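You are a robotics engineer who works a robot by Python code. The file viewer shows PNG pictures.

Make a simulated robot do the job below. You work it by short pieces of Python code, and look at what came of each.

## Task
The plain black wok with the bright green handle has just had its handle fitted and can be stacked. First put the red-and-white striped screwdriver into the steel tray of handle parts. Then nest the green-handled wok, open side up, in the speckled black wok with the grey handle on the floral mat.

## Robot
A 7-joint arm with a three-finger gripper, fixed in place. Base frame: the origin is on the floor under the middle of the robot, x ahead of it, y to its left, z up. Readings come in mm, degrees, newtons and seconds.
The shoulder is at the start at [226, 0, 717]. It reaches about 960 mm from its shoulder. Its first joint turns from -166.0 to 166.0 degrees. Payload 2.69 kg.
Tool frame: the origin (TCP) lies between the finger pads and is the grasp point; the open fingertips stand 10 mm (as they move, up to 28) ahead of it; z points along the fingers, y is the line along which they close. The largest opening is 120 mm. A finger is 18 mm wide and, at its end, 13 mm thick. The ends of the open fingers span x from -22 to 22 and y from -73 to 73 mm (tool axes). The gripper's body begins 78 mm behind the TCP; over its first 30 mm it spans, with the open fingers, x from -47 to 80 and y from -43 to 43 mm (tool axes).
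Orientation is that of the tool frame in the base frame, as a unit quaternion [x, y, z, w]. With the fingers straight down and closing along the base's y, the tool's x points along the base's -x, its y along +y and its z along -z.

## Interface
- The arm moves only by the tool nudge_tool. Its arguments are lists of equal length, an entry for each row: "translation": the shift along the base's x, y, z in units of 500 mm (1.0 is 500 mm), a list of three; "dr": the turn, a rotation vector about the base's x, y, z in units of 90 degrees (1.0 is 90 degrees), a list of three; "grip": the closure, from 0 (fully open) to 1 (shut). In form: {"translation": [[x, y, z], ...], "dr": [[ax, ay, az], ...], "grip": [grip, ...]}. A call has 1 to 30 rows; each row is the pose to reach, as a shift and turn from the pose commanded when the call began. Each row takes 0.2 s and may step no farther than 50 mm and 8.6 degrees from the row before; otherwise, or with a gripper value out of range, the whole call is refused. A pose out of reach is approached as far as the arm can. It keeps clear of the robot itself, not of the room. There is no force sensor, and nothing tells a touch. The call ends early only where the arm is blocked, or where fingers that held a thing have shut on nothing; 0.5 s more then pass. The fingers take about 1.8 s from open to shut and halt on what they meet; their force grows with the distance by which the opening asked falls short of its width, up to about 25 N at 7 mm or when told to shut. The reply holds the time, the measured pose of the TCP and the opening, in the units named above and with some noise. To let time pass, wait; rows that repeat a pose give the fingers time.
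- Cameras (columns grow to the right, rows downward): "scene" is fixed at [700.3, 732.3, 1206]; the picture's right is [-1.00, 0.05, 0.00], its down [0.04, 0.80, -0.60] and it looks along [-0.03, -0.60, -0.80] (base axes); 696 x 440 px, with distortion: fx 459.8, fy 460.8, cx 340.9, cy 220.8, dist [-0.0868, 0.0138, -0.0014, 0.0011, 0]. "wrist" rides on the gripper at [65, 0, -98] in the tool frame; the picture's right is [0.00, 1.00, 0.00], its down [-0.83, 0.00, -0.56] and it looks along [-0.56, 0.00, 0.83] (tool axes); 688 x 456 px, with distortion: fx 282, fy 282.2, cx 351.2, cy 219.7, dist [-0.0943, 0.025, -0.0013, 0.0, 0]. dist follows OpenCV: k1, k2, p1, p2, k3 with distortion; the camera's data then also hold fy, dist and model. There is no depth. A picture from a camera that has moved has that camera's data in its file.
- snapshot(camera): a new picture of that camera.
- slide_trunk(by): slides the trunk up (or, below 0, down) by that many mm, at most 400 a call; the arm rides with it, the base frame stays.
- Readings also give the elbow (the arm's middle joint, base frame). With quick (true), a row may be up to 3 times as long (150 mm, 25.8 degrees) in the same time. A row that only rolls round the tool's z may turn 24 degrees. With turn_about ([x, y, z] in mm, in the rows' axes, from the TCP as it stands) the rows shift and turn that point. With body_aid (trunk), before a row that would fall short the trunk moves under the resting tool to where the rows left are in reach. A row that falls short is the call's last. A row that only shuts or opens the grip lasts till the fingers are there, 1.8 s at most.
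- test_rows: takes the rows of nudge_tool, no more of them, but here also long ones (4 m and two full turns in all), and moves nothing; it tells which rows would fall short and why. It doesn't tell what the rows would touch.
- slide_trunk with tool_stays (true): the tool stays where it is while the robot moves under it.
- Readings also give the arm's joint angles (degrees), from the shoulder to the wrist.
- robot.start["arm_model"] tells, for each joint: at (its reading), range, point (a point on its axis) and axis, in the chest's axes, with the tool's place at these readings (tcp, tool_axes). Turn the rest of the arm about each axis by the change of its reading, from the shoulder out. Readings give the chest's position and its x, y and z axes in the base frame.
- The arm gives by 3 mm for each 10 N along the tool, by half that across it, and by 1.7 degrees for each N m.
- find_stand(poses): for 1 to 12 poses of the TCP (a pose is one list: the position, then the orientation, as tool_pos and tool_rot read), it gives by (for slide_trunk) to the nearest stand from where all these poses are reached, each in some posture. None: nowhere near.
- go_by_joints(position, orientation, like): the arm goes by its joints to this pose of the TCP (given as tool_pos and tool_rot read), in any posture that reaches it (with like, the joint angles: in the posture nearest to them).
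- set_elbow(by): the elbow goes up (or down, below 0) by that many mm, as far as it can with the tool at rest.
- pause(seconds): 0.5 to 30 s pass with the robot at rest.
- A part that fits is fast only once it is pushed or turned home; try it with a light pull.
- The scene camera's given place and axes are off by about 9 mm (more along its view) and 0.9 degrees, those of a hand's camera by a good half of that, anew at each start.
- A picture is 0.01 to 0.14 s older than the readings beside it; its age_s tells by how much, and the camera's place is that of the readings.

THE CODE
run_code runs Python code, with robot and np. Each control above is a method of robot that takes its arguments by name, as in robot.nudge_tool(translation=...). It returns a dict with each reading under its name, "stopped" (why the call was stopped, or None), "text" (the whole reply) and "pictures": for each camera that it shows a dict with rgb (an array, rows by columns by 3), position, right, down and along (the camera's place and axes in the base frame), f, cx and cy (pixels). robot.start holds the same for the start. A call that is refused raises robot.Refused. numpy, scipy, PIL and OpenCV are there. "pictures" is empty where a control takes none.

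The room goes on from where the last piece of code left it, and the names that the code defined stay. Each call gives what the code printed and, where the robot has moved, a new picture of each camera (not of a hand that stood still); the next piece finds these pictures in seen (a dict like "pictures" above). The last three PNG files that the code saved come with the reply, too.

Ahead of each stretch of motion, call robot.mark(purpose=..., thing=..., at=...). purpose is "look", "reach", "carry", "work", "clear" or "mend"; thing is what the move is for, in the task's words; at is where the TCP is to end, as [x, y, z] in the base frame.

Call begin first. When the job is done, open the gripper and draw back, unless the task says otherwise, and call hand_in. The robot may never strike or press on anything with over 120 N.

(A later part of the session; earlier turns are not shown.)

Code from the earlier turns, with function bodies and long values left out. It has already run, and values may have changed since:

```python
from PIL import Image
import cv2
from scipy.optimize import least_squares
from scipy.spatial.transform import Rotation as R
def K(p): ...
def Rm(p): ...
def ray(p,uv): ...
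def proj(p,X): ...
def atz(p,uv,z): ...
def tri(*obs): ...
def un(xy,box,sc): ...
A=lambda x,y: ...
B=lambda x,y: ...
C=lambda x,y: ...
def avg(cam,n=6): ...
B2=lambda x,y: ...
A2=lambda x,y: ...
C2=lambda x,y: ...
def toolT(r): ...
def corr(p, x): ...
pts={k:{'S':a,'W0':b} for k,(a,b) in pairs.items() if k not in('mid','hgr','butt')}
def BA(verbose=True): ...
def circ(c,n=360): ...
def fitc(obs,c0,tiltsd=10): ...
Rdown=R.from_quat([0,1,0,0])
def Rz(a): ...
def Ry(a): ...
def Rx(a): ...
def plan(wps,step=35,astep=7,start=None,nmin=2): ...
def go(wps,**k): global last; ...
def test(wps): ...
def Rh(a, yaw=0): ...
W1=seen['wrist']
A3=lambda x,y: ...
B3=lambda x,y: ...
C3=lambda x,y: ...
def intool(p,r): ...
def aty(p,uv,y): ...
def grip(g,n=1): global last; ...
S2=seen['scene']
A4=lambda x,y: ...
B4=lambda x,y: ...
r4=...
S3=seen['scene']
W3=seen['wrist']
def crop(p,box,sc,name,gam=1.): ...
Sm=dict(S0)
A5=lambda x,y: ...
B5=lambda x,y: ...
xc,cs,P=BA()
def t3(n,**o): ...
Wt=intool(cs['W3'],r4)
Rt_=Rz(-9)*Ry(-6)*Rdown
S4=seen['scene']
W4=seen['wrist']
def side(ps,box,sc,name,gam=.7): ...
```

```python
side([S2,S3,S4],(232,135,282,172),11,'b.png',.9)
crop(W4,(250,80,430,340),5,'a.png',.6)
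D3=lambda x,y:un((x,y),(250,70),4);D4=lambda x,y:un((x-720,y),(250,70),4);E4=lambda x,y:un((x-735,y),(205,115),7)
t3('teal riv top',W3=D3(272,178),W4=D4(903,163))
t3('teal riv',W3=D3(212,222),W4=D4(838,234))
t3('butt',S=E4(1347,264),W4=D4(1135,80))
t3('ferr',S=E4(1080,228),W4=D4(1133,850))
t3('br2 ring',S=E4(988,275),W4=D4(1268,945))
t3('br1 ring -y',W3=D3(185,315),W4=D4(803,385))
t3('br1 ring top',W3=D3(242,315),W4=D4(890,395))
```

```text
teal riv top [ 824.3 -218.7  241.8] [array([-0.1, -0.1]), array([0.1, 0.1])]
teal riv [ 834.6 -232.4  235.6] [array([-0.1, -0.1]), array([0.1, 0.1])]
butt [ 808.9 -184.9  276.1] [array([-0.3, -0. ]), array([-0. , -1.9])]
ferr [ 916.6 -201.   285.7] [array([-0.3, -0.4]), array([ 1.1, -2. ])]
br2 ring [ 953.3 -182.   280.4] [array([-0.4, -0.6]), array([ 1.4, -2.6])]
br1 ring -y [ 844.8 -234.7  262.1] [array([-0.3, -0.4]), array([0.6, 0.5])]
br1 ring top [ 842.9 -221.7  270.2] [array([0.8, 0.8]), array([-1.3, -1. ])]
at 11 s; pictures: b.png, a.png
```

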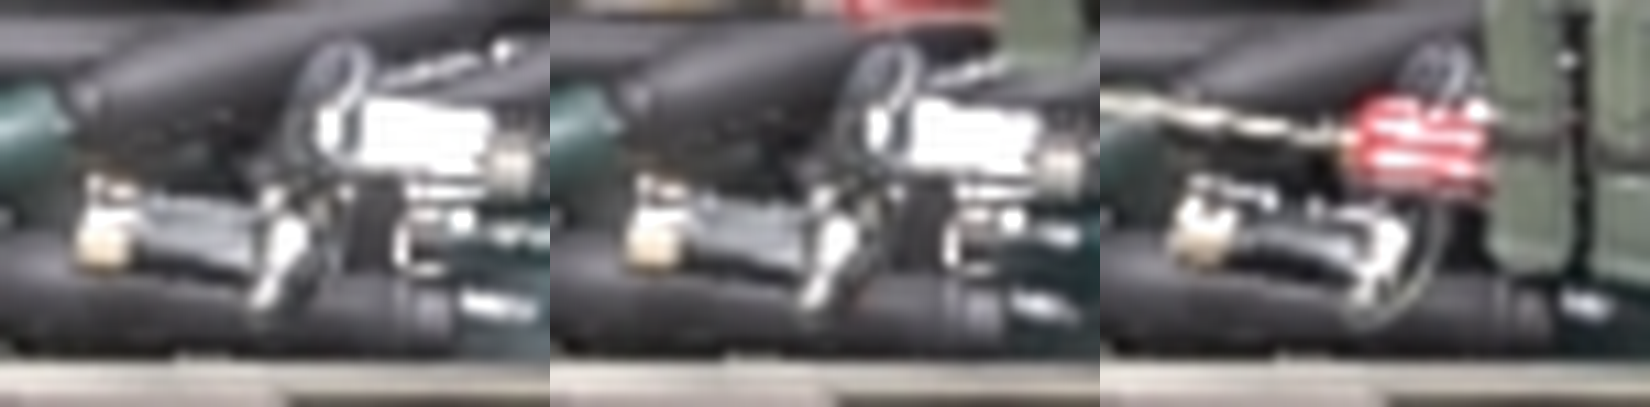

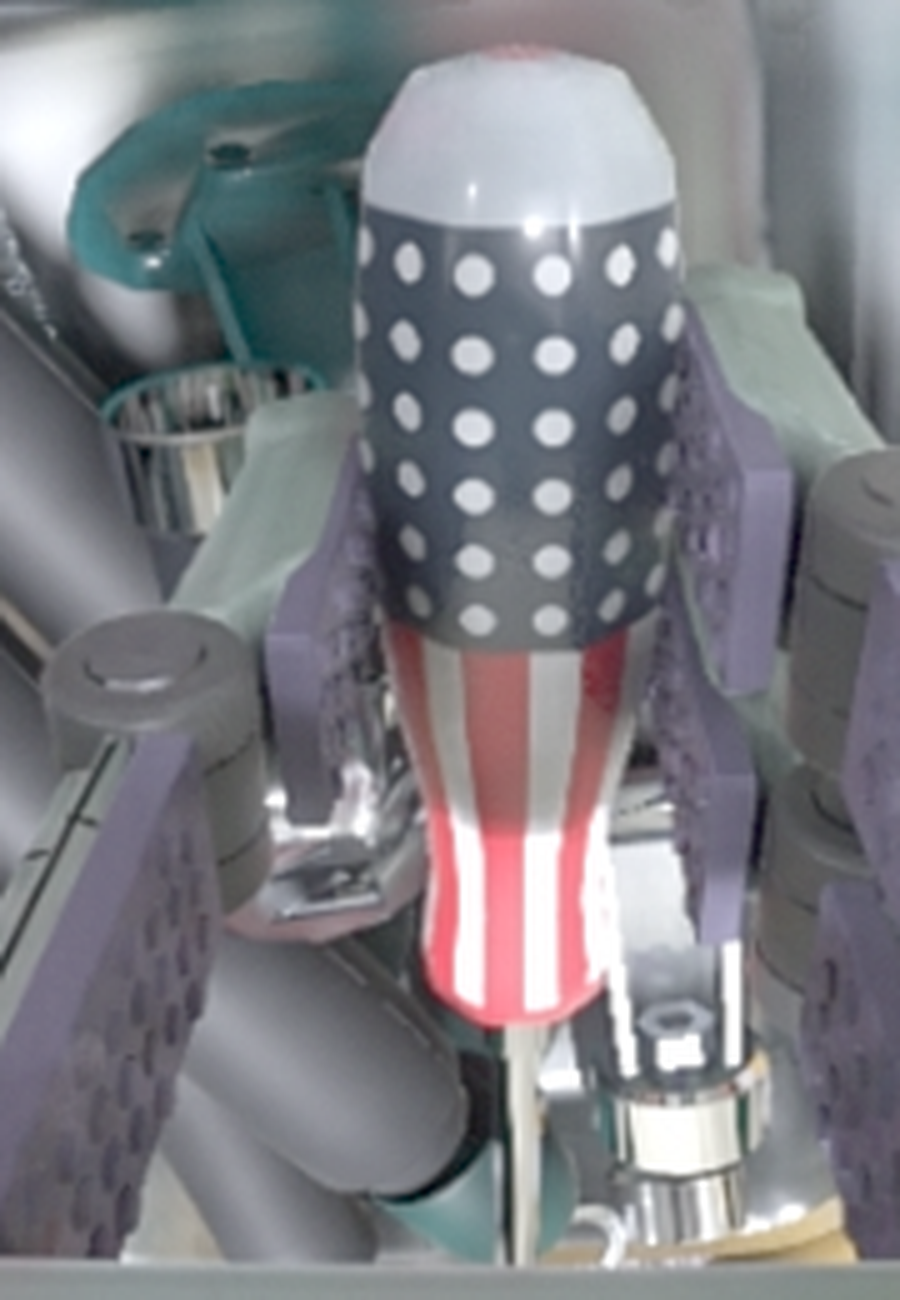

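```python
robot.mark(purpose='clear',thing='red-and-white striped screwdriver',at=[835,-188,380])
r6=grip(.68)
```

```text
None clock: 11.6
tool_pos: [847.5, -192.9, 296.9]
tool_rot: [0.077, 0.996, -0.003, 0.053]
opening: 38.2
joint angles: [49.4, 77.1, -100.8, 62.2, 80.7, -69.0, 24.6]
elbow: [481.2, -243.4, 628.9]
joints allow a turn about the tool's z of: [150.0, -190.0]
trunk travel left (down, up): [-294.0, 319.0]
chest position: [125.7, 0.4, 716.7]
chest axes: [[1.0, 0.0, 0.0], [0.0, 1.0, 0.0], [0.0, 0.0, 1.0]]
at 12 s; pictures: scene, wrist
```

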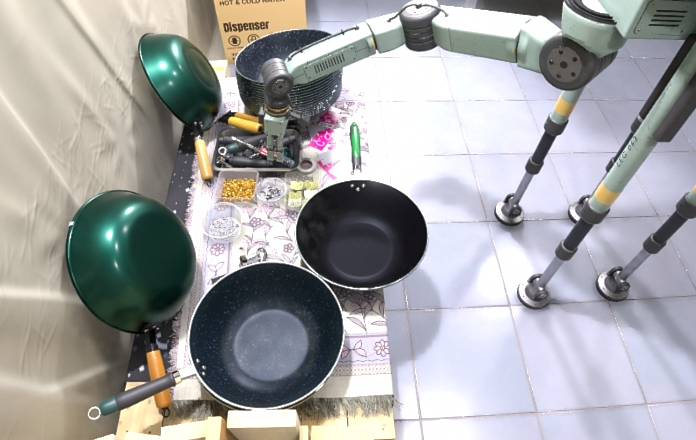

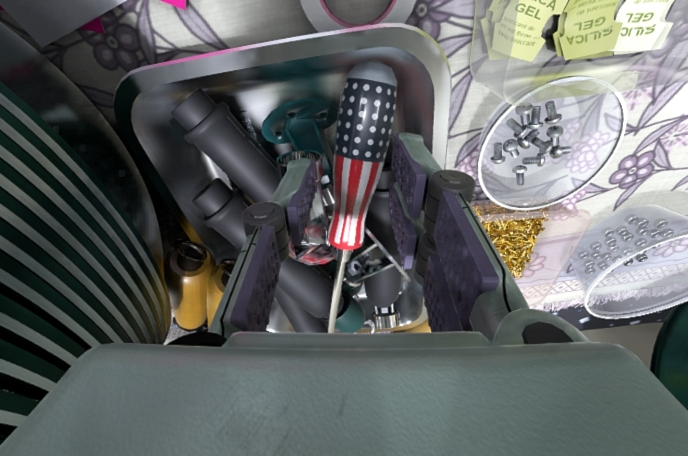

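```python
S5=seen['scene'];W5=seen['wrist'];cs['W5']=corr(W5,xc[6:12])
side([W4,W5],(270,50,440,340),4,'a.png',.6)
side([S2,S5],(205,115,310,180),7,'b.png')
crop(W5,(310,200,430,335),8,'c.png',.6)
```

```text
at 12 s; pictures: a.png, b.png, c.png
```

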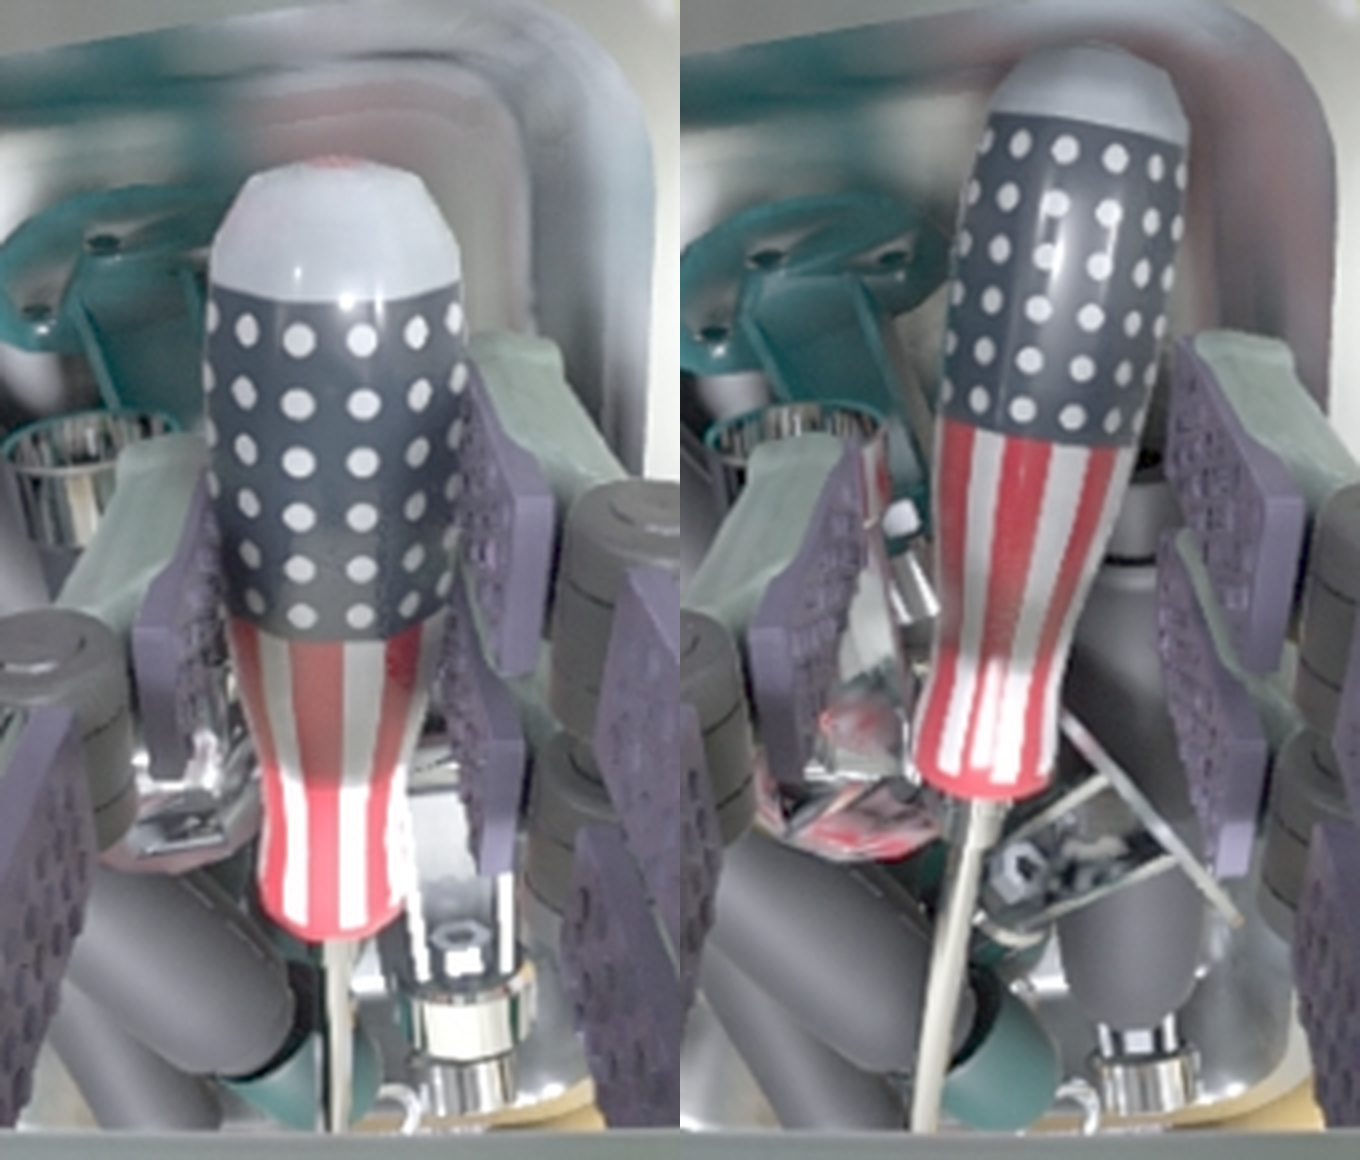

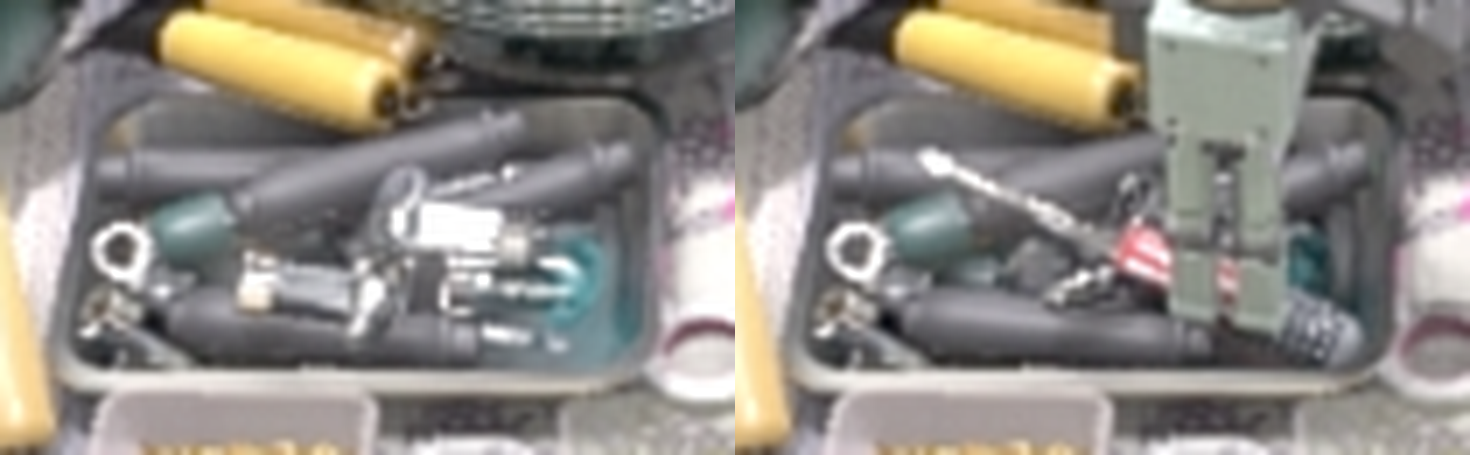

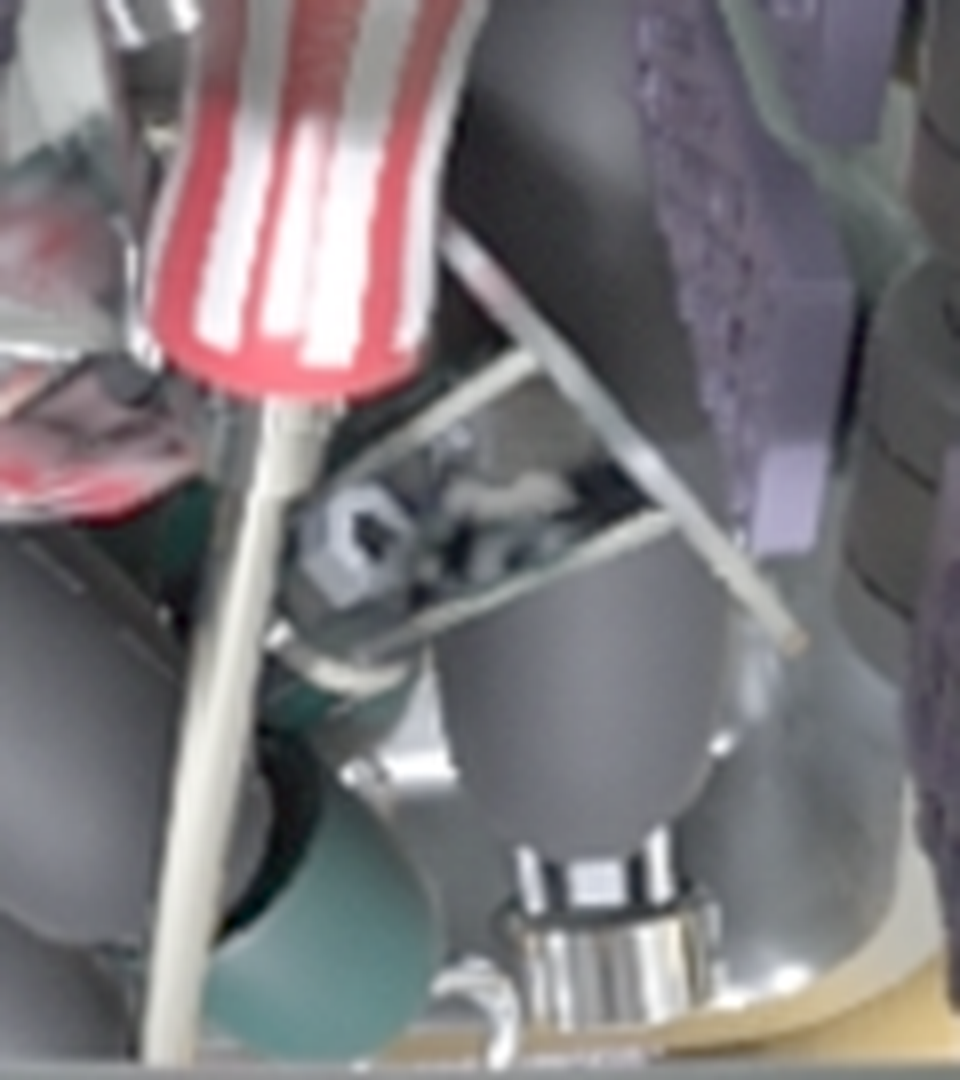

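```python
r7=go([([845,-191,325],Rt_,.68),([835,-186,372],Rt_,.5)],step=28)
```

```text
5 rows; None 
clock: 13.6
tool_pos: [833.1, -184.2, 373.4]
tool_rot: [0.078, 0.995, -0.004, 0.056]
opening: 60.3
joint angles: [54.4, 83.2, -98.0, 73.7, 82.4, -74.9, 29.9]
elbow: [461.3, -270.9, 666.6]
joints allow a turn about the tool's z of: [140.0, -200.0]
trunk travel left (down, up): [-294.0, 319.0]
chest position: [126.6, 0.6, 717.6]
chest axes: [[1.0, 0.0, 0.0], [0.0, 1.0, 0.0], [0.0, 0.0, 1.0]]
at 14 s; pictures: scene, wrist
```

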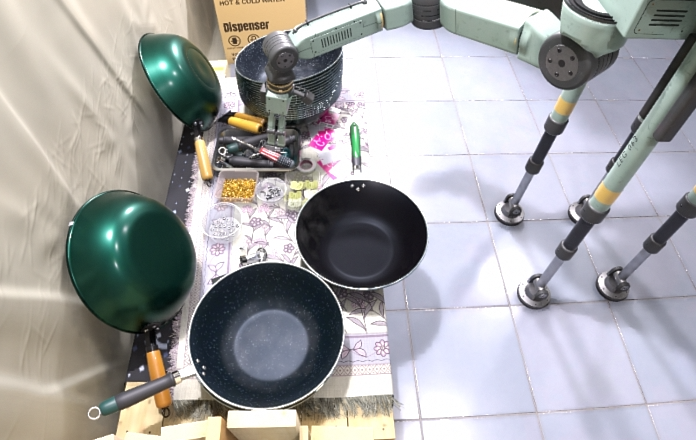

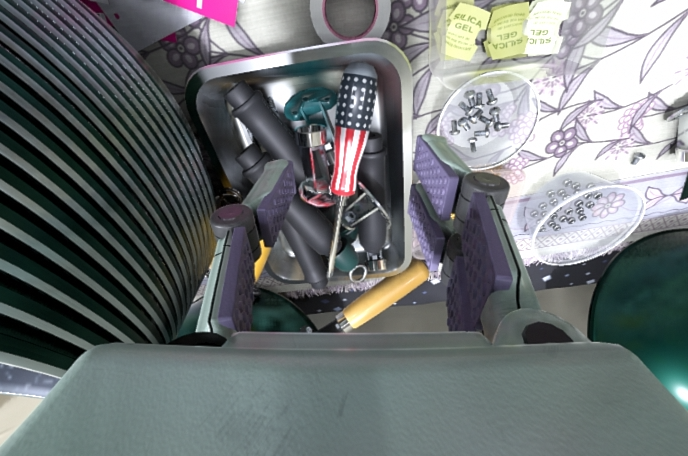

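```python
S6=seen['scene'];W6=seen['wrist'];cs['W6']=corr(W6,xc[6:12])
crop(W6,(285,140,420,295),8,'a.png',.6)
side([S2,S6],(215,125,305,178),9,'b.png',.7)
crop(W6,(180,30,430,300),4,'c.png',.6)
```

```text
at 14 s; pictures: a.png, b.png, c.png
```

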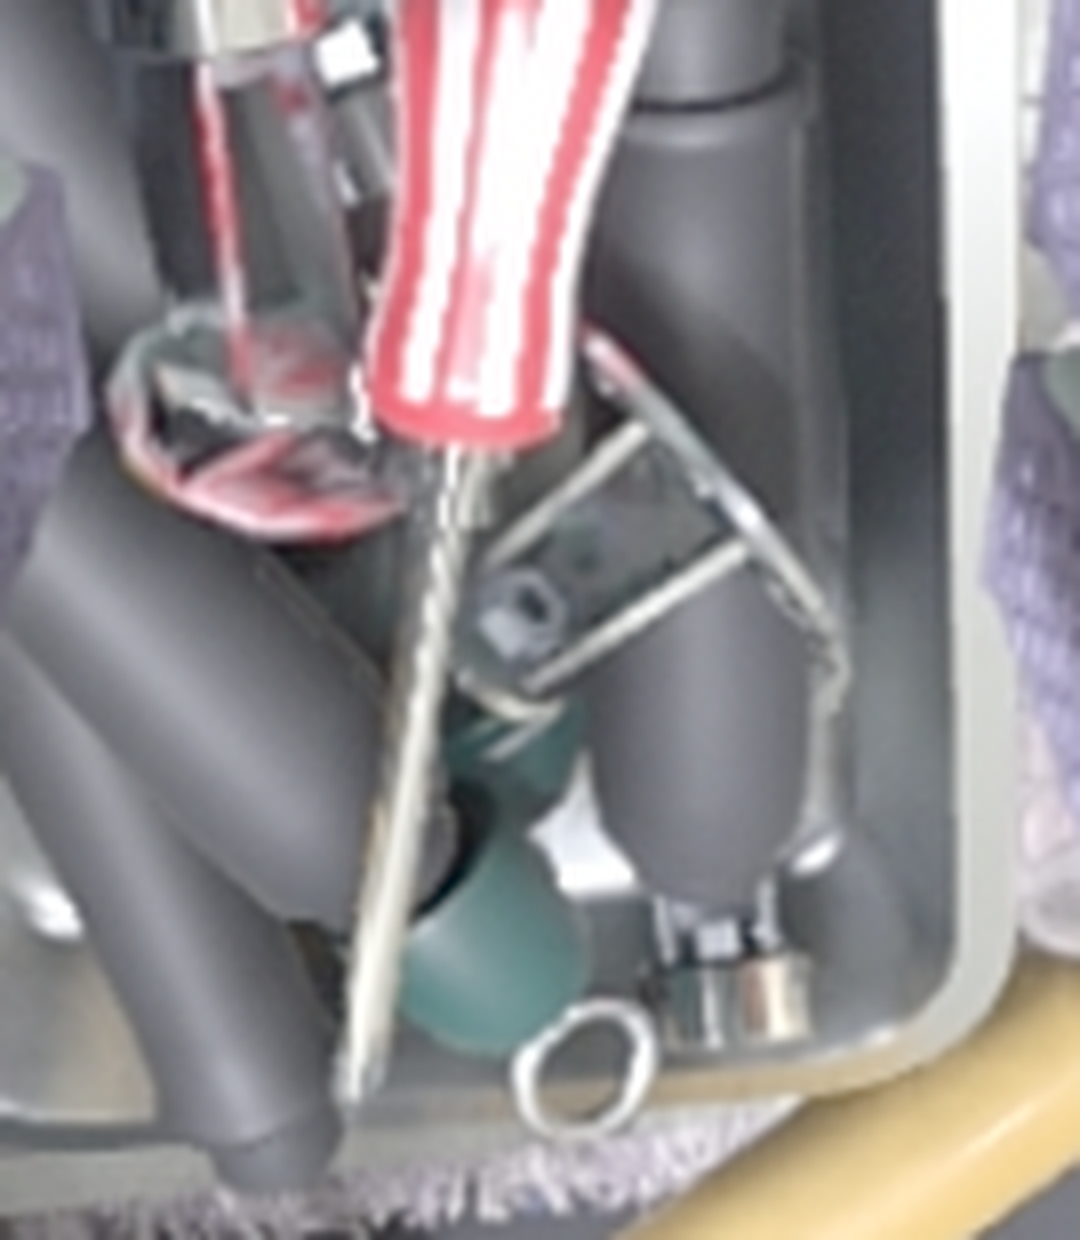

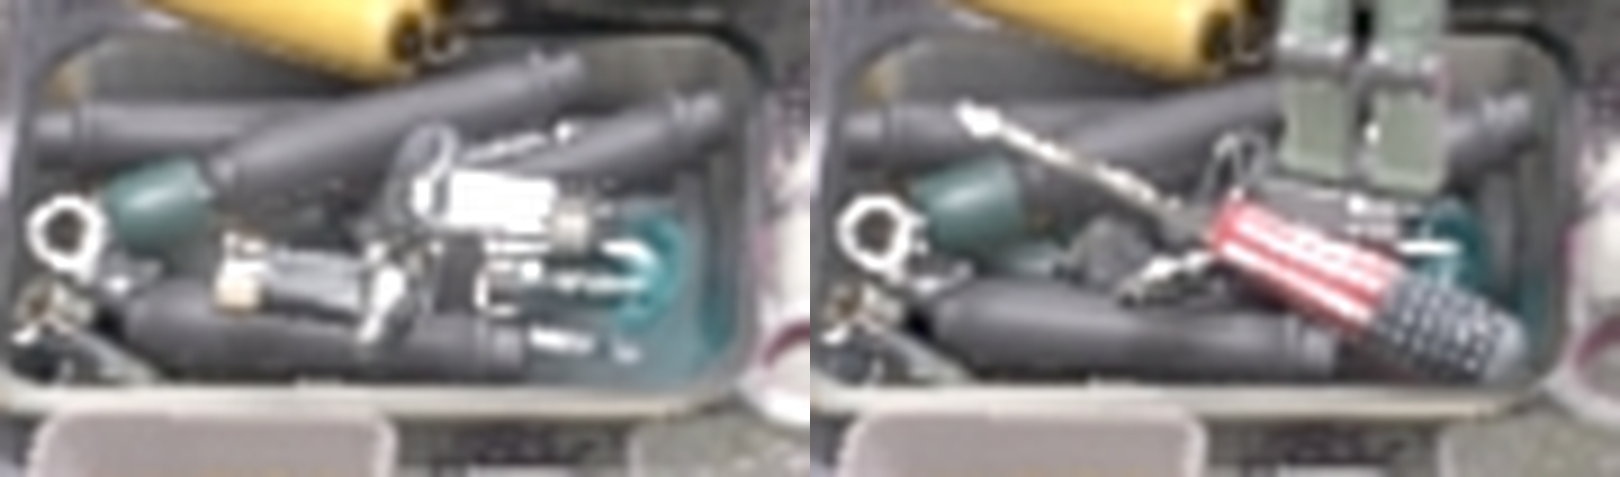

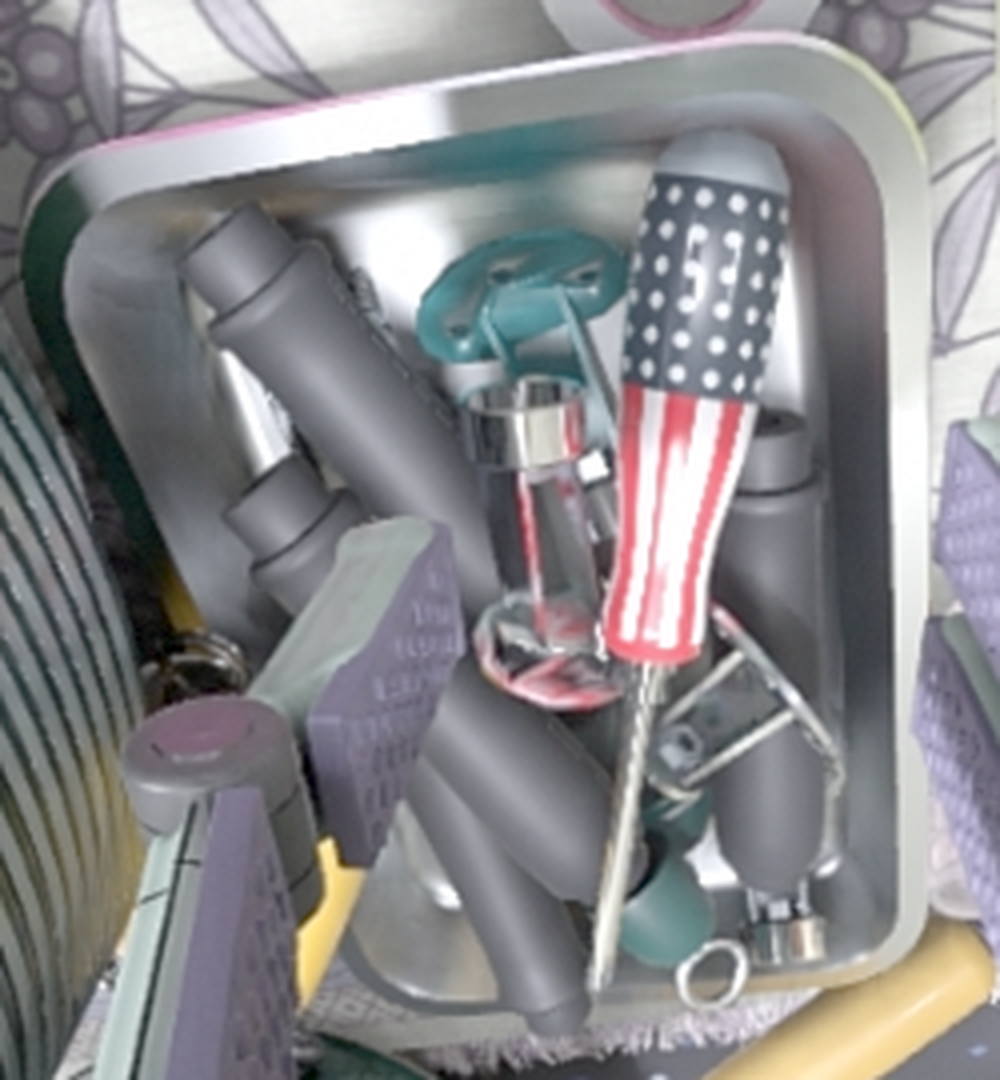

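```python
F5=lambda x,y:un((x,y),(310,200),8);F6=lambda x,y:un((x,y),(285,140),8);G6=lambda x,y:un((x-810,y),(215,125),9);H6=lambda x,y:un((x,y),(180,30),4)
t3('plate a',W5=F5(450,235),W6=F6(588,335))
t3('plate b',W5=F5(800,645),W6=F6(843,680),S=G6(1125,293))
t3('wall a',W5=F5(535,355),W6=F6(648,425))
t3('wall b',W5=F5(672,515),W6=F6(748,545))
t3('nut',W5=F5(370,540),W6=F6(533,602))
t3('wall b end',W5=F5(360,655),W6=F6(530,687))
t3('tip',S=G6(958,105),W6=F6(352,1105))
t3('ferr',S=G6(1215,228),W6=F6(470,425))
t3('butt',S=G6(1522,357),W6=H6(728,130))
```

```text
plate a [ 895.2 -190.3  264.1] [array([-0.1,  0. ]), array([ 0.1, -0. ])]
plate b [ 927.8 -166.4  282.6] [array([0.4, 1.3]), array([ 0.7, -4. ]), array([-0.8, -0.6])]
wall a [ 904.7 -185.   268.7] [array([-0.3,  0.1]), array([ 0.2, -0. ])]
wall b [ 917.4 -175.8  275.6] [array([-0.4,  0.1]), array([ 0.3, -0.1])]
nut [ 933.9 -202.3  260.6] [array([-0.3,  0. ]), array([ 0.3, -0. ])]
wall b end [ 940.9 -204.1  267.9] [array([ 0., -0.]), array([-0.,  0.])]
tip [ 982.1 -233.4  296.4] [array([0.2, 0.3]), array([-0.5,  0.9])]
ferr [ 902.1 -204.5  268.6] [array([0.1, 0.1]), array([-0.1,  0.4])]
butt [ 806.8 -174.5  238.2] [array([-0.2,  0. ]), array([-0.1, -1. ])]
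at 14 s; pictures: none, as the robot has not moved
```

```python
crop(W1,(75,290,165,350),13,'a.png',.7)
crop(W4,(350,240,430,336),11,'b.png',.8)
crop(W3,(340,200,410,320),9,'c.png',.7)
```

```text
at 14 s; pictures: a.png, b.png, c.png
```

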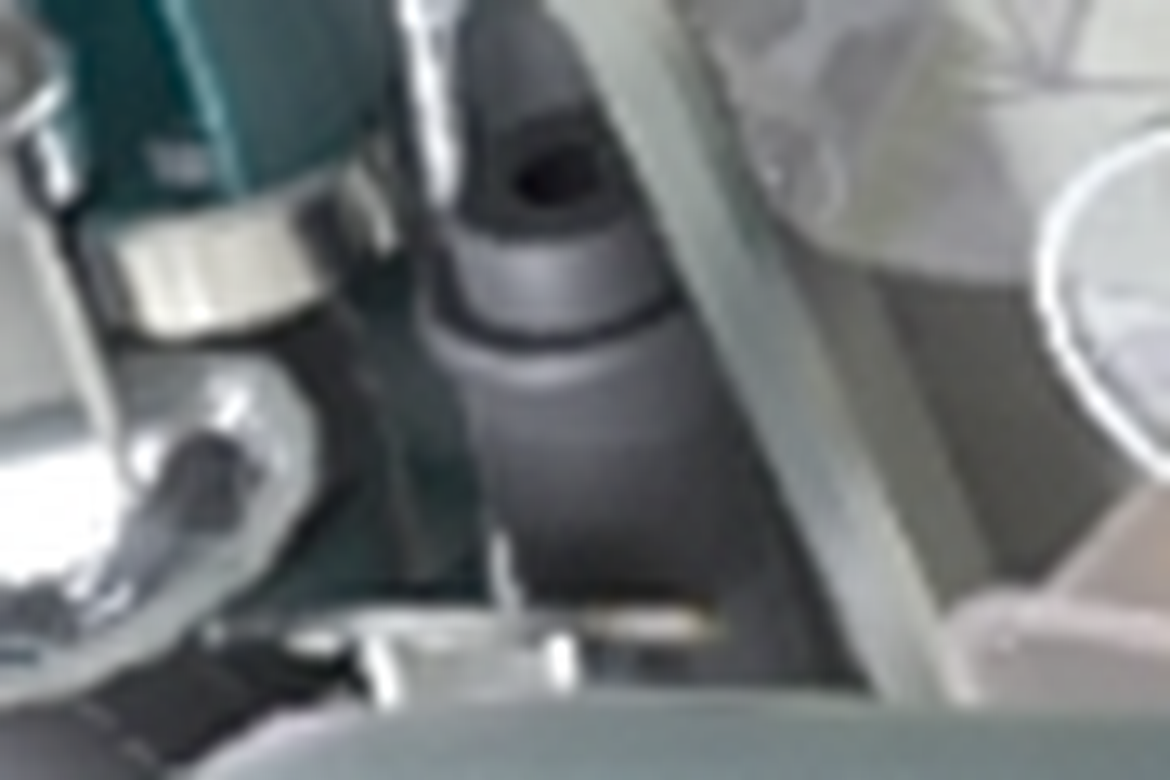

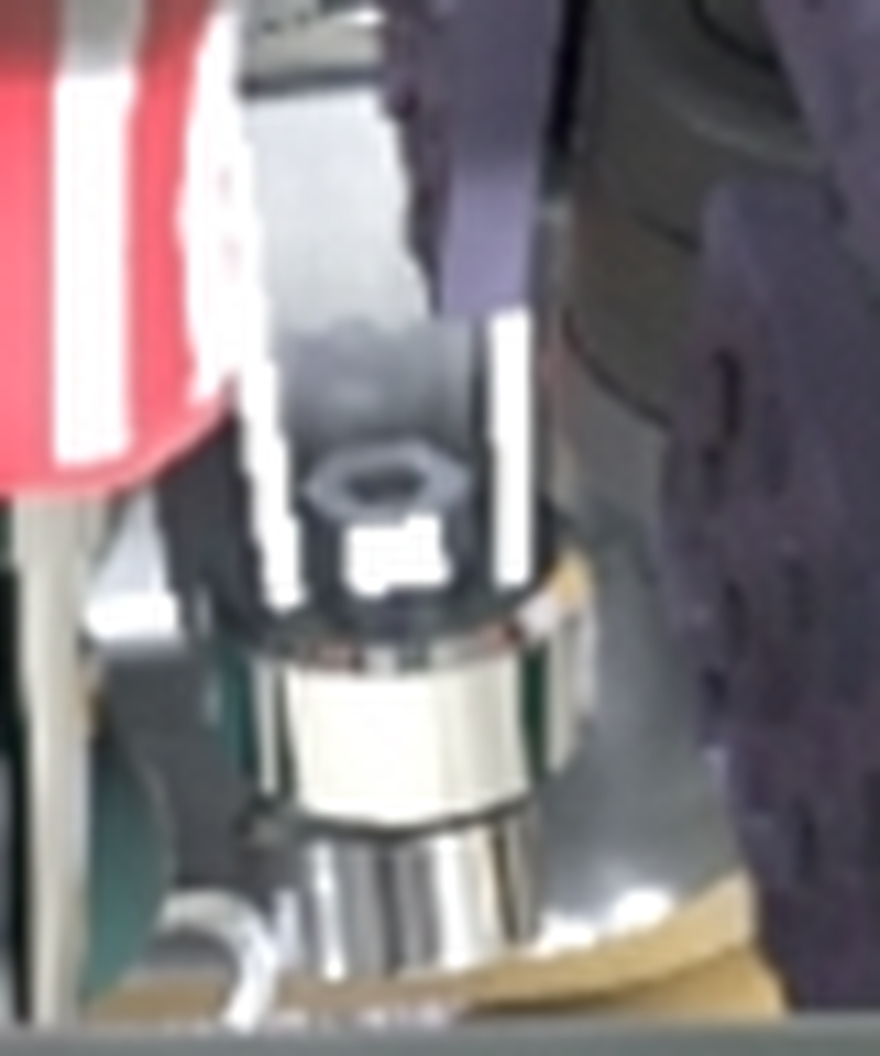

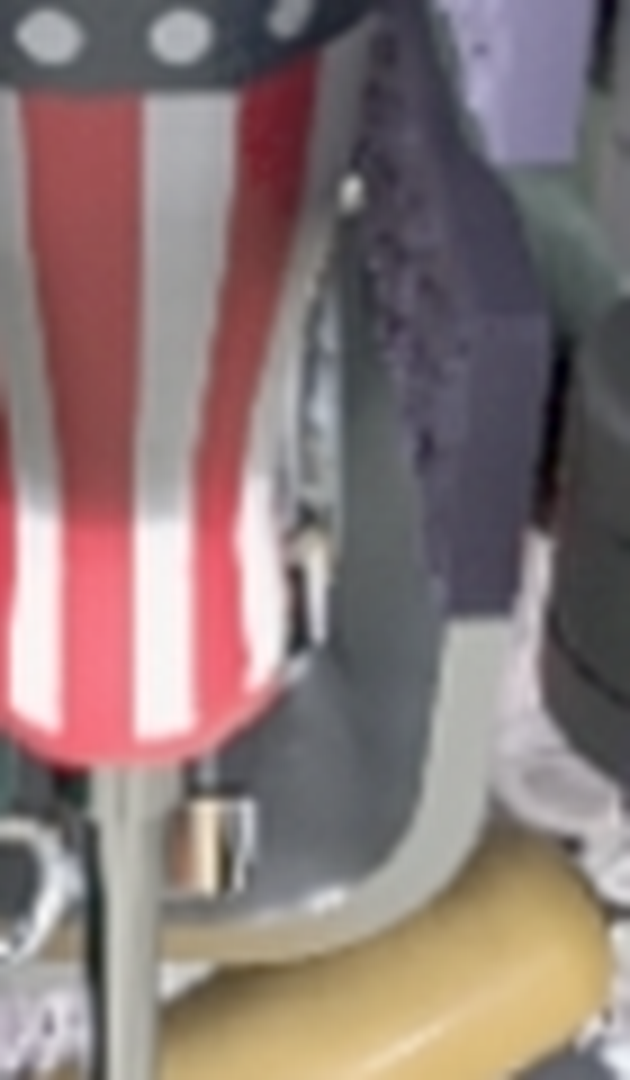

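```python
def unit(v): v=np.array(v,float);return v/np.linalg.norm(v)
def frame(u,v):
    v=unit(v);u=unit(u-np.dot(u,v)*v);return R.from_matrix(np.c_[u,v,np.cross(u,v)])
def brk(beta=38,e0=0.,a=22.5,b=15,wr=-5):
    t=np.linspace(0,2*np.pi,41);e=np.array([-np.sin(np.radians(beta)),0,np.cos(np.radians(beta))])
    L=[np.outer(a*np.cos(t),[0,1,0])+np.outer(e0+b*np.sin(t),e)]
    L+=[np.array([[0,s_*8.3,0],[37,s_*7.3,0]]) for s_ in(1,-1)]
    L+=[np.c_[0*t+u,12*np.cos(t),wr+12*np.sin(t)] for u in(38,47)]
    return L
def overlay(p,img,lines,box,sc,gam=.7):
    im=np.array(Image.fromarray((255*(img/255.)**gam).astype(np.uint8)).crop(box).resize(((box[2]-box[0])*sc,(box[3]-box[1])*sc),Image.LANCZOS))
    for L,col in lines:
        uv=(proj(p,L)-box[:2]+.5)*sc-.5
        cv2.polylines(im,[np.clip(uv,-9999,9999).round().astype(np.int32)],False,col,1,cv2.LINE_AA)
    return im
def hcat(ims,name):
    h=max(i.shape[0] for i in ims);Image.fromarray(np.hstack([np.pad(i,((0,h-i.shape[0]),(0,4),(0,0))) for i in ims])).save(name)
ob=np.array([911,-180.4,272.]);Rb=frame(np.array([.64,-.74,-.2]),[.74,.54,.40])
o0=np.array([910,-183,266.]);R0=frame(np.array([.965,-.0,.26]),[0,1,-.1])
def bl(o,Rr,col=(0,255,0),**k): return [(Rr.apply(L)+o,col) for L in brk(**k)]
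hcat([overlay(cs['W5'],W5['rgb'],bl(ob,Rb),(325,205,425,305),6),overlay(cs['W6'],W6['rgb'],bl(ob,Rb),(325,170,400,245),8),overlay(cs['S'],S6['rgb'],bl(ob,Rb),(235,140,270,170),16)],'a.png')
hcat([overlay(cs['W1'],W1['rgb'],bl(o0,R0),(80,315,150,365),8),overlay(cs['W3'],W3['rgb'],bl(o0,R0),(330,205,390,285),7),overlay(cs['S'],Sm['rgb'],bl(o0,R0),(235,140,270,170),16)],'b.png')
hcat([overlay(cs['W4'],W4['rgb'],bl(o0,R0),(330,220,430,330),7),overlay(cs['S'],S4['rgb'],bl(o0,R0),(235,140,270,170),16)],'c.png')
```

```text
at 14 s; pictures: a.png, b.png, c.png
```

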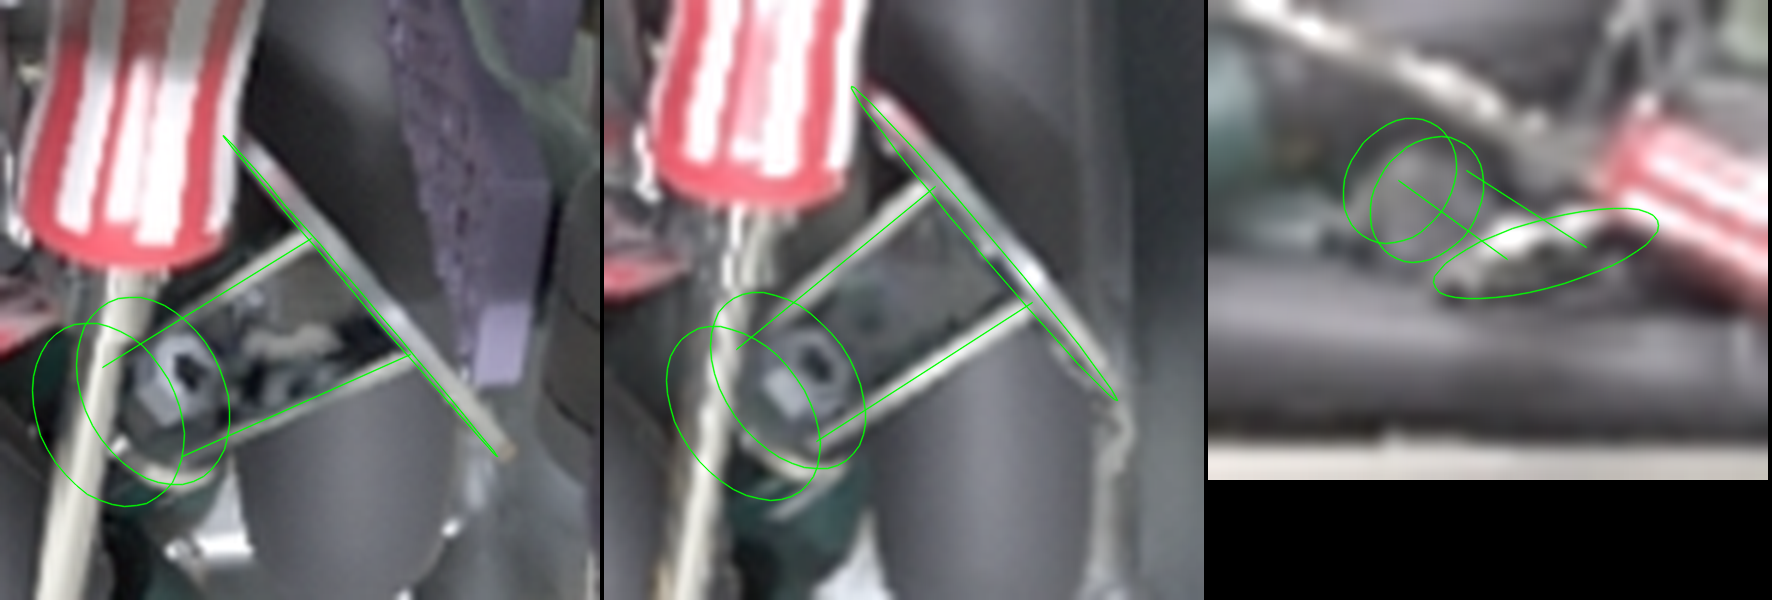

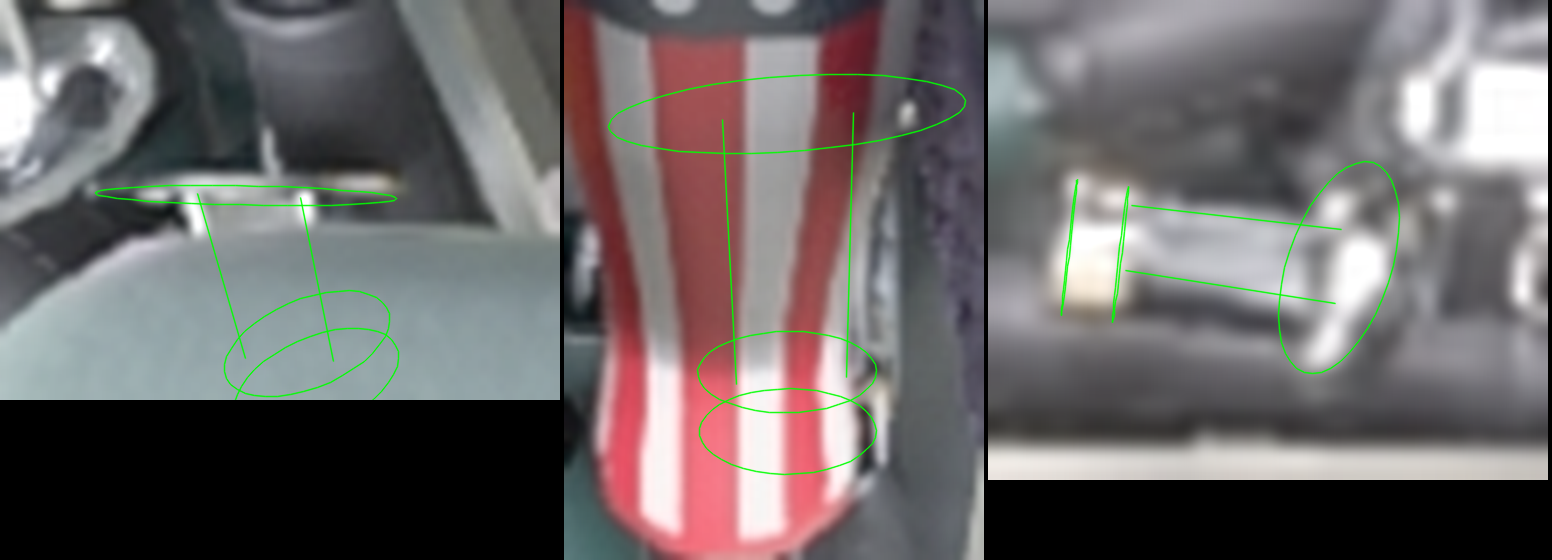

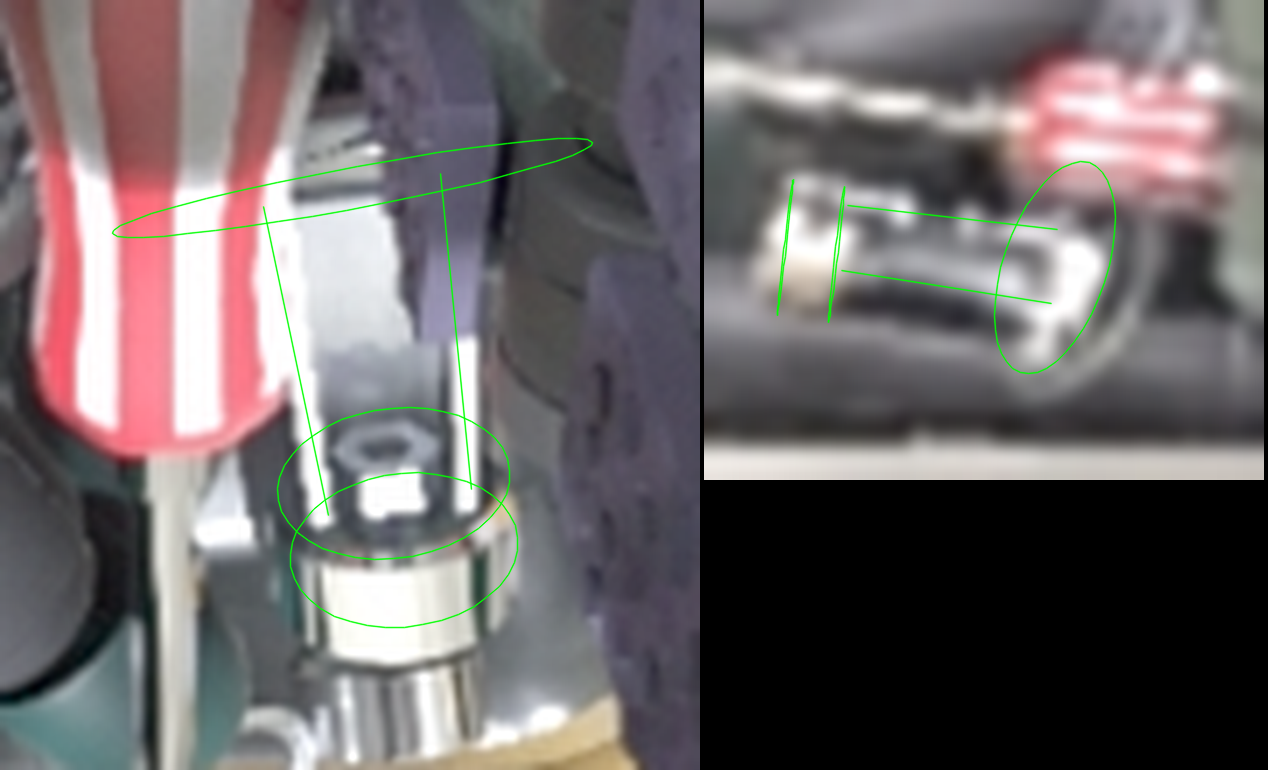

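```python
def linedist(p,uv,a,d):
    r=ray(p,uv);n=unit(np.cross(r,d));return abs(np.dot(a-p['position'],n))
I1=lambda x,y:un((x,y),(75,290),13)
sil=[('W6',F6(800,150)),('W6',F6(805,350)),('W6',F6(808,720)),('W6',F6(590,700)),('W6',F6(598,770)),('W5',F5(435,660)),('W5',F5(728,660)),('W5',F5(448,720)),('W5',F5(722,700)),
('S',G6(1000,283)),('S',G6(1000,345)),('S',G6(1100,358)),('S',G6(1200,368)),('S',G6(1230,312)),('W1',I1(470,430)),('W1',I1(490,540))]
def res(x):
    a=np.array([866,x[0],x[1]]);b=np.array([980,x[2],x[3]]);d=unit(b-a)
    return np.r_[[linedist(cs[v],uv,a,d)-x[4] for v,uv in sil],(x[0]+177.7)/.7,(x[1]-240.8)/.7]
o=least_squares(res,[-178,241,-175,248,14]);print(o.x.round(1),o.fun.round(1));h3=o.x
t3('h3 end',W1=I1(555,178),W6=H6(765,420))
t3('h3 collar top',W1=I1(530,345),W6=F6(690,108))
t3('br3 nut',W5=F5(596,880),W6=F6(718,940))
for z in (254,257,260): print('rim in/out',z,atz(cs['W6'],[F6(942,100),F6(950,500),F6(955,900),F6(1015,100),F6(1018,900)],z).round(1)[:,:2].tolist(),atz(cs['W1'],[I1(700,290),I1(860,640),I1(800,290),I1(950,600)],z).round(1)[:,:2].tolist())
for z in (265,275,285): print('rivet box',z,atz(cs['S'],[A(250,403),A(440,403),A(432,522),A(222,520)],z).round().tolist(),atz(cs['W1'],I1(1000,595),z).round())
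sil=[('W6',H6(655,175)),('W6',H6(790,195)),('W6',H6(624,385)),('W6',H6(757,403)),('W6',H6(607,630)),('W6',H6(703,640))]
D5=lambda x,y:un((x-680,y),(270,50),4)
t3('sd1',W6=H6(722,185),W5=D5(1090,130),S=G6(1497,345));t3('sd2',W6=H6(690,394),W5=D5(1038,430),S=G6(1385,298));t3('sd3',W6=H6(655,635),W5=D5(986,760),S=G6(1228,232))
```

```text
[-176.5  240.3 -186.2  254.3   12.5] [ 0.9  1.2  1.2  2.1  1.7  2.2  2.4  1.2  1.9 -3.5 -1.9 -1.6 -2.3 -3.9 -1.1 -0.4  1.7 -0.7]
h3 end [ 864.3 -174.7  241.2] [array([0.1, 0.2]), array([-0.3, -0.3])]
h3 collar top [ 877.5 -176.   251. ] [array([-0.4, -0.5]), array([0.7, 0.7])]
br3 nut [1007.2 -186.9  251.8] [array([-0.5,  0.1]), array([ 0.4, -0.1])]
rim in/out 254 [[878.4, -150.1], [931.3, -151.5], [1001.8, -153.5], [879.5, -142.4], [1003.2, -144.7]] [[860.0, -150.3], [921.0, -152.2], [857.6, -139.6], [910.3, -139.3]]
rim in/out 257 [[876.8, -150.4], [929.0, -151.8], [998.5, -153.8], [877.9, -142.9], [999.9, -145.1]] [[855.3, -147.0], [915.5, -148.8], [853.0, -136.4], [905.0, -136.1]]
rim in/out 260 [[875.2, -150.8], [926.7, -152.2], [995.2, -154.1], [876.3, -143.3], [996.6, -145.5]] [[850.7, -143.6], [910.0, -145.4], [848.4, -133.1], [899.6, -132.9]]
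rivet box 265 [[1009.0, -134.0, 265.0], [903.0, -130.0, 265.0], [900.0, -45.0, 265.0], [1014.0, -50.0, 265.0]] [ 888. -122.  265.]
rivet box 275 [[1006.0, -124.0, 275.0], [901.0, -121.0, 275.0], [898.0, -37.0, 275.0], [1010.0, -42.0, 275.0]] [ 871. -111.  275.]
rivet box 285 [[1003.0, -115.0, 285.0], [898.0, -112.0, 285.0], [896.0, -28.0, 285.0], [1007.0, -33.0, 285.0]] [ 853. -101.  285.]
sd1 [ 815.4 -176.5  242.3] [array([ 0.5, -1. ]), array([-0.7, -1.8]), array([-0.5, -0.1])]
sd2 [ 850.5 -188.1  253.5] [array([ 0.5, -1.2]), array([-0.3, -1.4]), array([-0.5, -0.2])]
sd3 [ 898.1 -203.3  268.2] [array([0.4, 0.4]), array([-0.5, -0.4]), array([0. , 0.1])]
at 14 s; pictures: none, as the robot has not moved
```

```python
def sd_cone(X,a,b,prof):
    a=np.array(a,float);d=unit(np.array(b)-a);t=(X-a)@d;rad=np.linalg.norm(X-a-np.outer(t,d),axis=1)
    ts=np.arange(prof[0][0],prof[-1][0]+.1,1.);rs=np.interp(ts,*zip(*prof))
    dr=rad[:,None]-rs;dt=np.maximum(abs(t[:,None]-ts)-.5,0)
    return np.where((dr<0)&(dt==0),dr,np.hypot(np.maximum(dr,0),dt)).min(1)
def sd_box(X,lo,hi):
    q=np.maximum(np.array(lo)-X,X-np.array(hi));return np.linalg.norm(np.maximum(q,0),axis=1)+np.minimum(q.max(1),0)
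obst={'sd':lambda X:sd_cone(X,[806.5,-174,238.5],[982,-232,295.5],[(0,8),(10,14.5),(30,15.5),(50,14.3),(85,10.6),(98,12),(106,10),(107,4.2),(117,4.2),(118,3),(195,3)]),
'h3':lambda X:sd_cone(X,[865,-175.5,241],[980,-186,252],[(0,10),(12,10),(13,13),(45,13),(90,14.5),(130,12)]),
'h2':lambda X:sd_cone(X,[851,-276,266],[983,-218,269],[(0,10),(13,13),(90,14.5),(160,11)]),
'rim':lambda X:sd_box(X,[790,-152,220],[1045,-143,255]),'rivetbox':lambda X:sd_box(X,[897,-136,220],[1010,-45,263]),
'br1':lambda X:sd_cone(X,[845,-222,260],[905,-225,266],[(0,12),(45,12),(50,20),(62,14)])}
def grid(lo,hi,st=3): return np.stack(np.meshgrid(*[np.linspace(l,h,max(2,int((h-l)/st)+1)) for l,h in zip(lo,hi)]),-1).reshape(-1,3)
ZT=26.
def fingers(op):
    h=op/2;L=[]
    for x0,x1,sg in[(-22,-4,1),(4,22,1),(-9,9,-1)]:
        L+=[grid([x0,h,-22],[x1,h+13,ZT],4)*[1,sg,1],grid([x0-1,h+3,-38],[x1+1,h+22,-19],6)*[1,sg,1]]
    return np.vstack(L)
bpts=np.vstack([L if len(L)>2 else np.vstack([np.linspace(L[0],L[1],8),np.linspace(L[0],L[1],8)+[4,0,-11]]) for L in brk(b=16)])
def graspT(gam,ve,vv,beta=38):
    be=np.radians(beta);e=np.array([-np.sin(be),0,np.cos(be)]);n=np.array([-np.cos(be),0,-np.sin(be)]);v=np.array([0,1.,0])
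    t=np.cos(np.radians(gam))*e+np.sin(np.radians(gam))*v
    return ve*e+vv*v+1.0*n+ZT*t,R.from_matrix(np.c_[np.cross(n,-t),n,-t])
def clear(X): return {k:round(float(f(X).min()),1) for k,f in obst.items()}
print('now',clear(Rb.apply(bpts)+ob));print('orig',clear(R0.apply(bpts)+o0))
op_=np.array([914,-163.5,271.]);Rp=frame(np.array([1,.02,-.06]),[-.02,1,0])
print('place',clear(Rp.apply(bpts)+op_),np.degrees((Rp*R0.inv()).magnitude()))
for gam,ve,vv in[(0,5,0),(0,5,4),(10,5,2),(15,5,0),(15,5,3),(25,6,0)]:
    g,Rg=graspT(gam,ve,vv)
    print(gam,ve,vv,'pick',clear((Rb*Rg).apply(fingers(14))+Rb.apply(g)+ob),'\n     place',clear((Rp*Rg).apply(fingers(10))+Rp.apply(g)+op_))
```

```text
now {'sd': -1.3, 'h3': -1.1, 'h2': 2.9, 'rim': 24.4, 'rivetbox': 36.1, 'br1': 12.0}
orig {'sd': -3.9, 'h3': -4.3, 'h2': 19.7, 'rim': 11.6, 'rivetbox': 24.6, 'br1': 5.9}
place {'sd': 13.0, 'h3': -1.2, 'h2': 36.9, 'rim': 1.4, 'rivetbox': 7.2, 'br1': 25.4} 19.276413965929788
0 5 0 pick {'sd': 4.5, 'h3': 3.5, 'h2': 33.1, 'rim': 16.6, 'rivetbox': 19.8, 'br1': 13.8} 
     place {'sd': 4.9, 'h3': 7.4, 'h2': 46.0, 'rim': 9.3, 'rivetbox': 6.3, 'br1': 18.6}
0 5 4 pick {'sd': 7.4, 'h3': 5.4, 'h2': 34.2, 'rim': 16.4, 'rivetbox': 19.5, 'br1': 17.5} 
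     place {'sd': 8.8, 'h3': 7.3, 'h2': 49.6, 'rim': 9.3, 'rivetbox': 3.0, 'br1': 22.6}
10 5 2 pick {'sd': 6.8, 'h3': 7.9, 'h2': 34.6, 'rim': 16.3, 'rivetbox': 17.9, 'br1': 16.2} 
     place {'sd': 7.1, 'h3': 9.6, 'h2': 49.3, 'rim': 6.8, 'rivetbox': 4.1, 'br1': 21.0}
15 5 0 pick {'sd': 5.3, 'h3': 8.8, 'h2': 34.5, 'rim': 15.6, 'rivetbox': 17.8, 'br1': 14.7} 
     place {'sd': 5.6, 'h3': 10.1, 'h2': 48.4, 'rim': 4.7, 'rivetbox': 5.6, 'br1': 19.6}
15 5 3 pick {'sd': 8.1, 'h3': 10.2, 'h2': 35.4, 'rim': 16.2, 'rivetbox': 17.1, 'br1': 17.5} 
     place {'sd': 8.5, 'h3': 10.7, 'h2': 51.2, 'rim': 5.6, 'rivetbox': 2.7, 'br1': 22.6}
25 6 0 pick {'sd': 6.9, 'h3': 13.4, 'h2': 36.1, 'rim': 14.0, 'rivetbox': 17.7, 'br1': 15.9} 
     place {'sd': 7.7, 'h3': 12.1, 'h2': 51.3, 'rim': 2.5, 'rivetbox': 4.8, 'br1': 21.8}
at 14 s; pictures: none, as the robot has not moved
```

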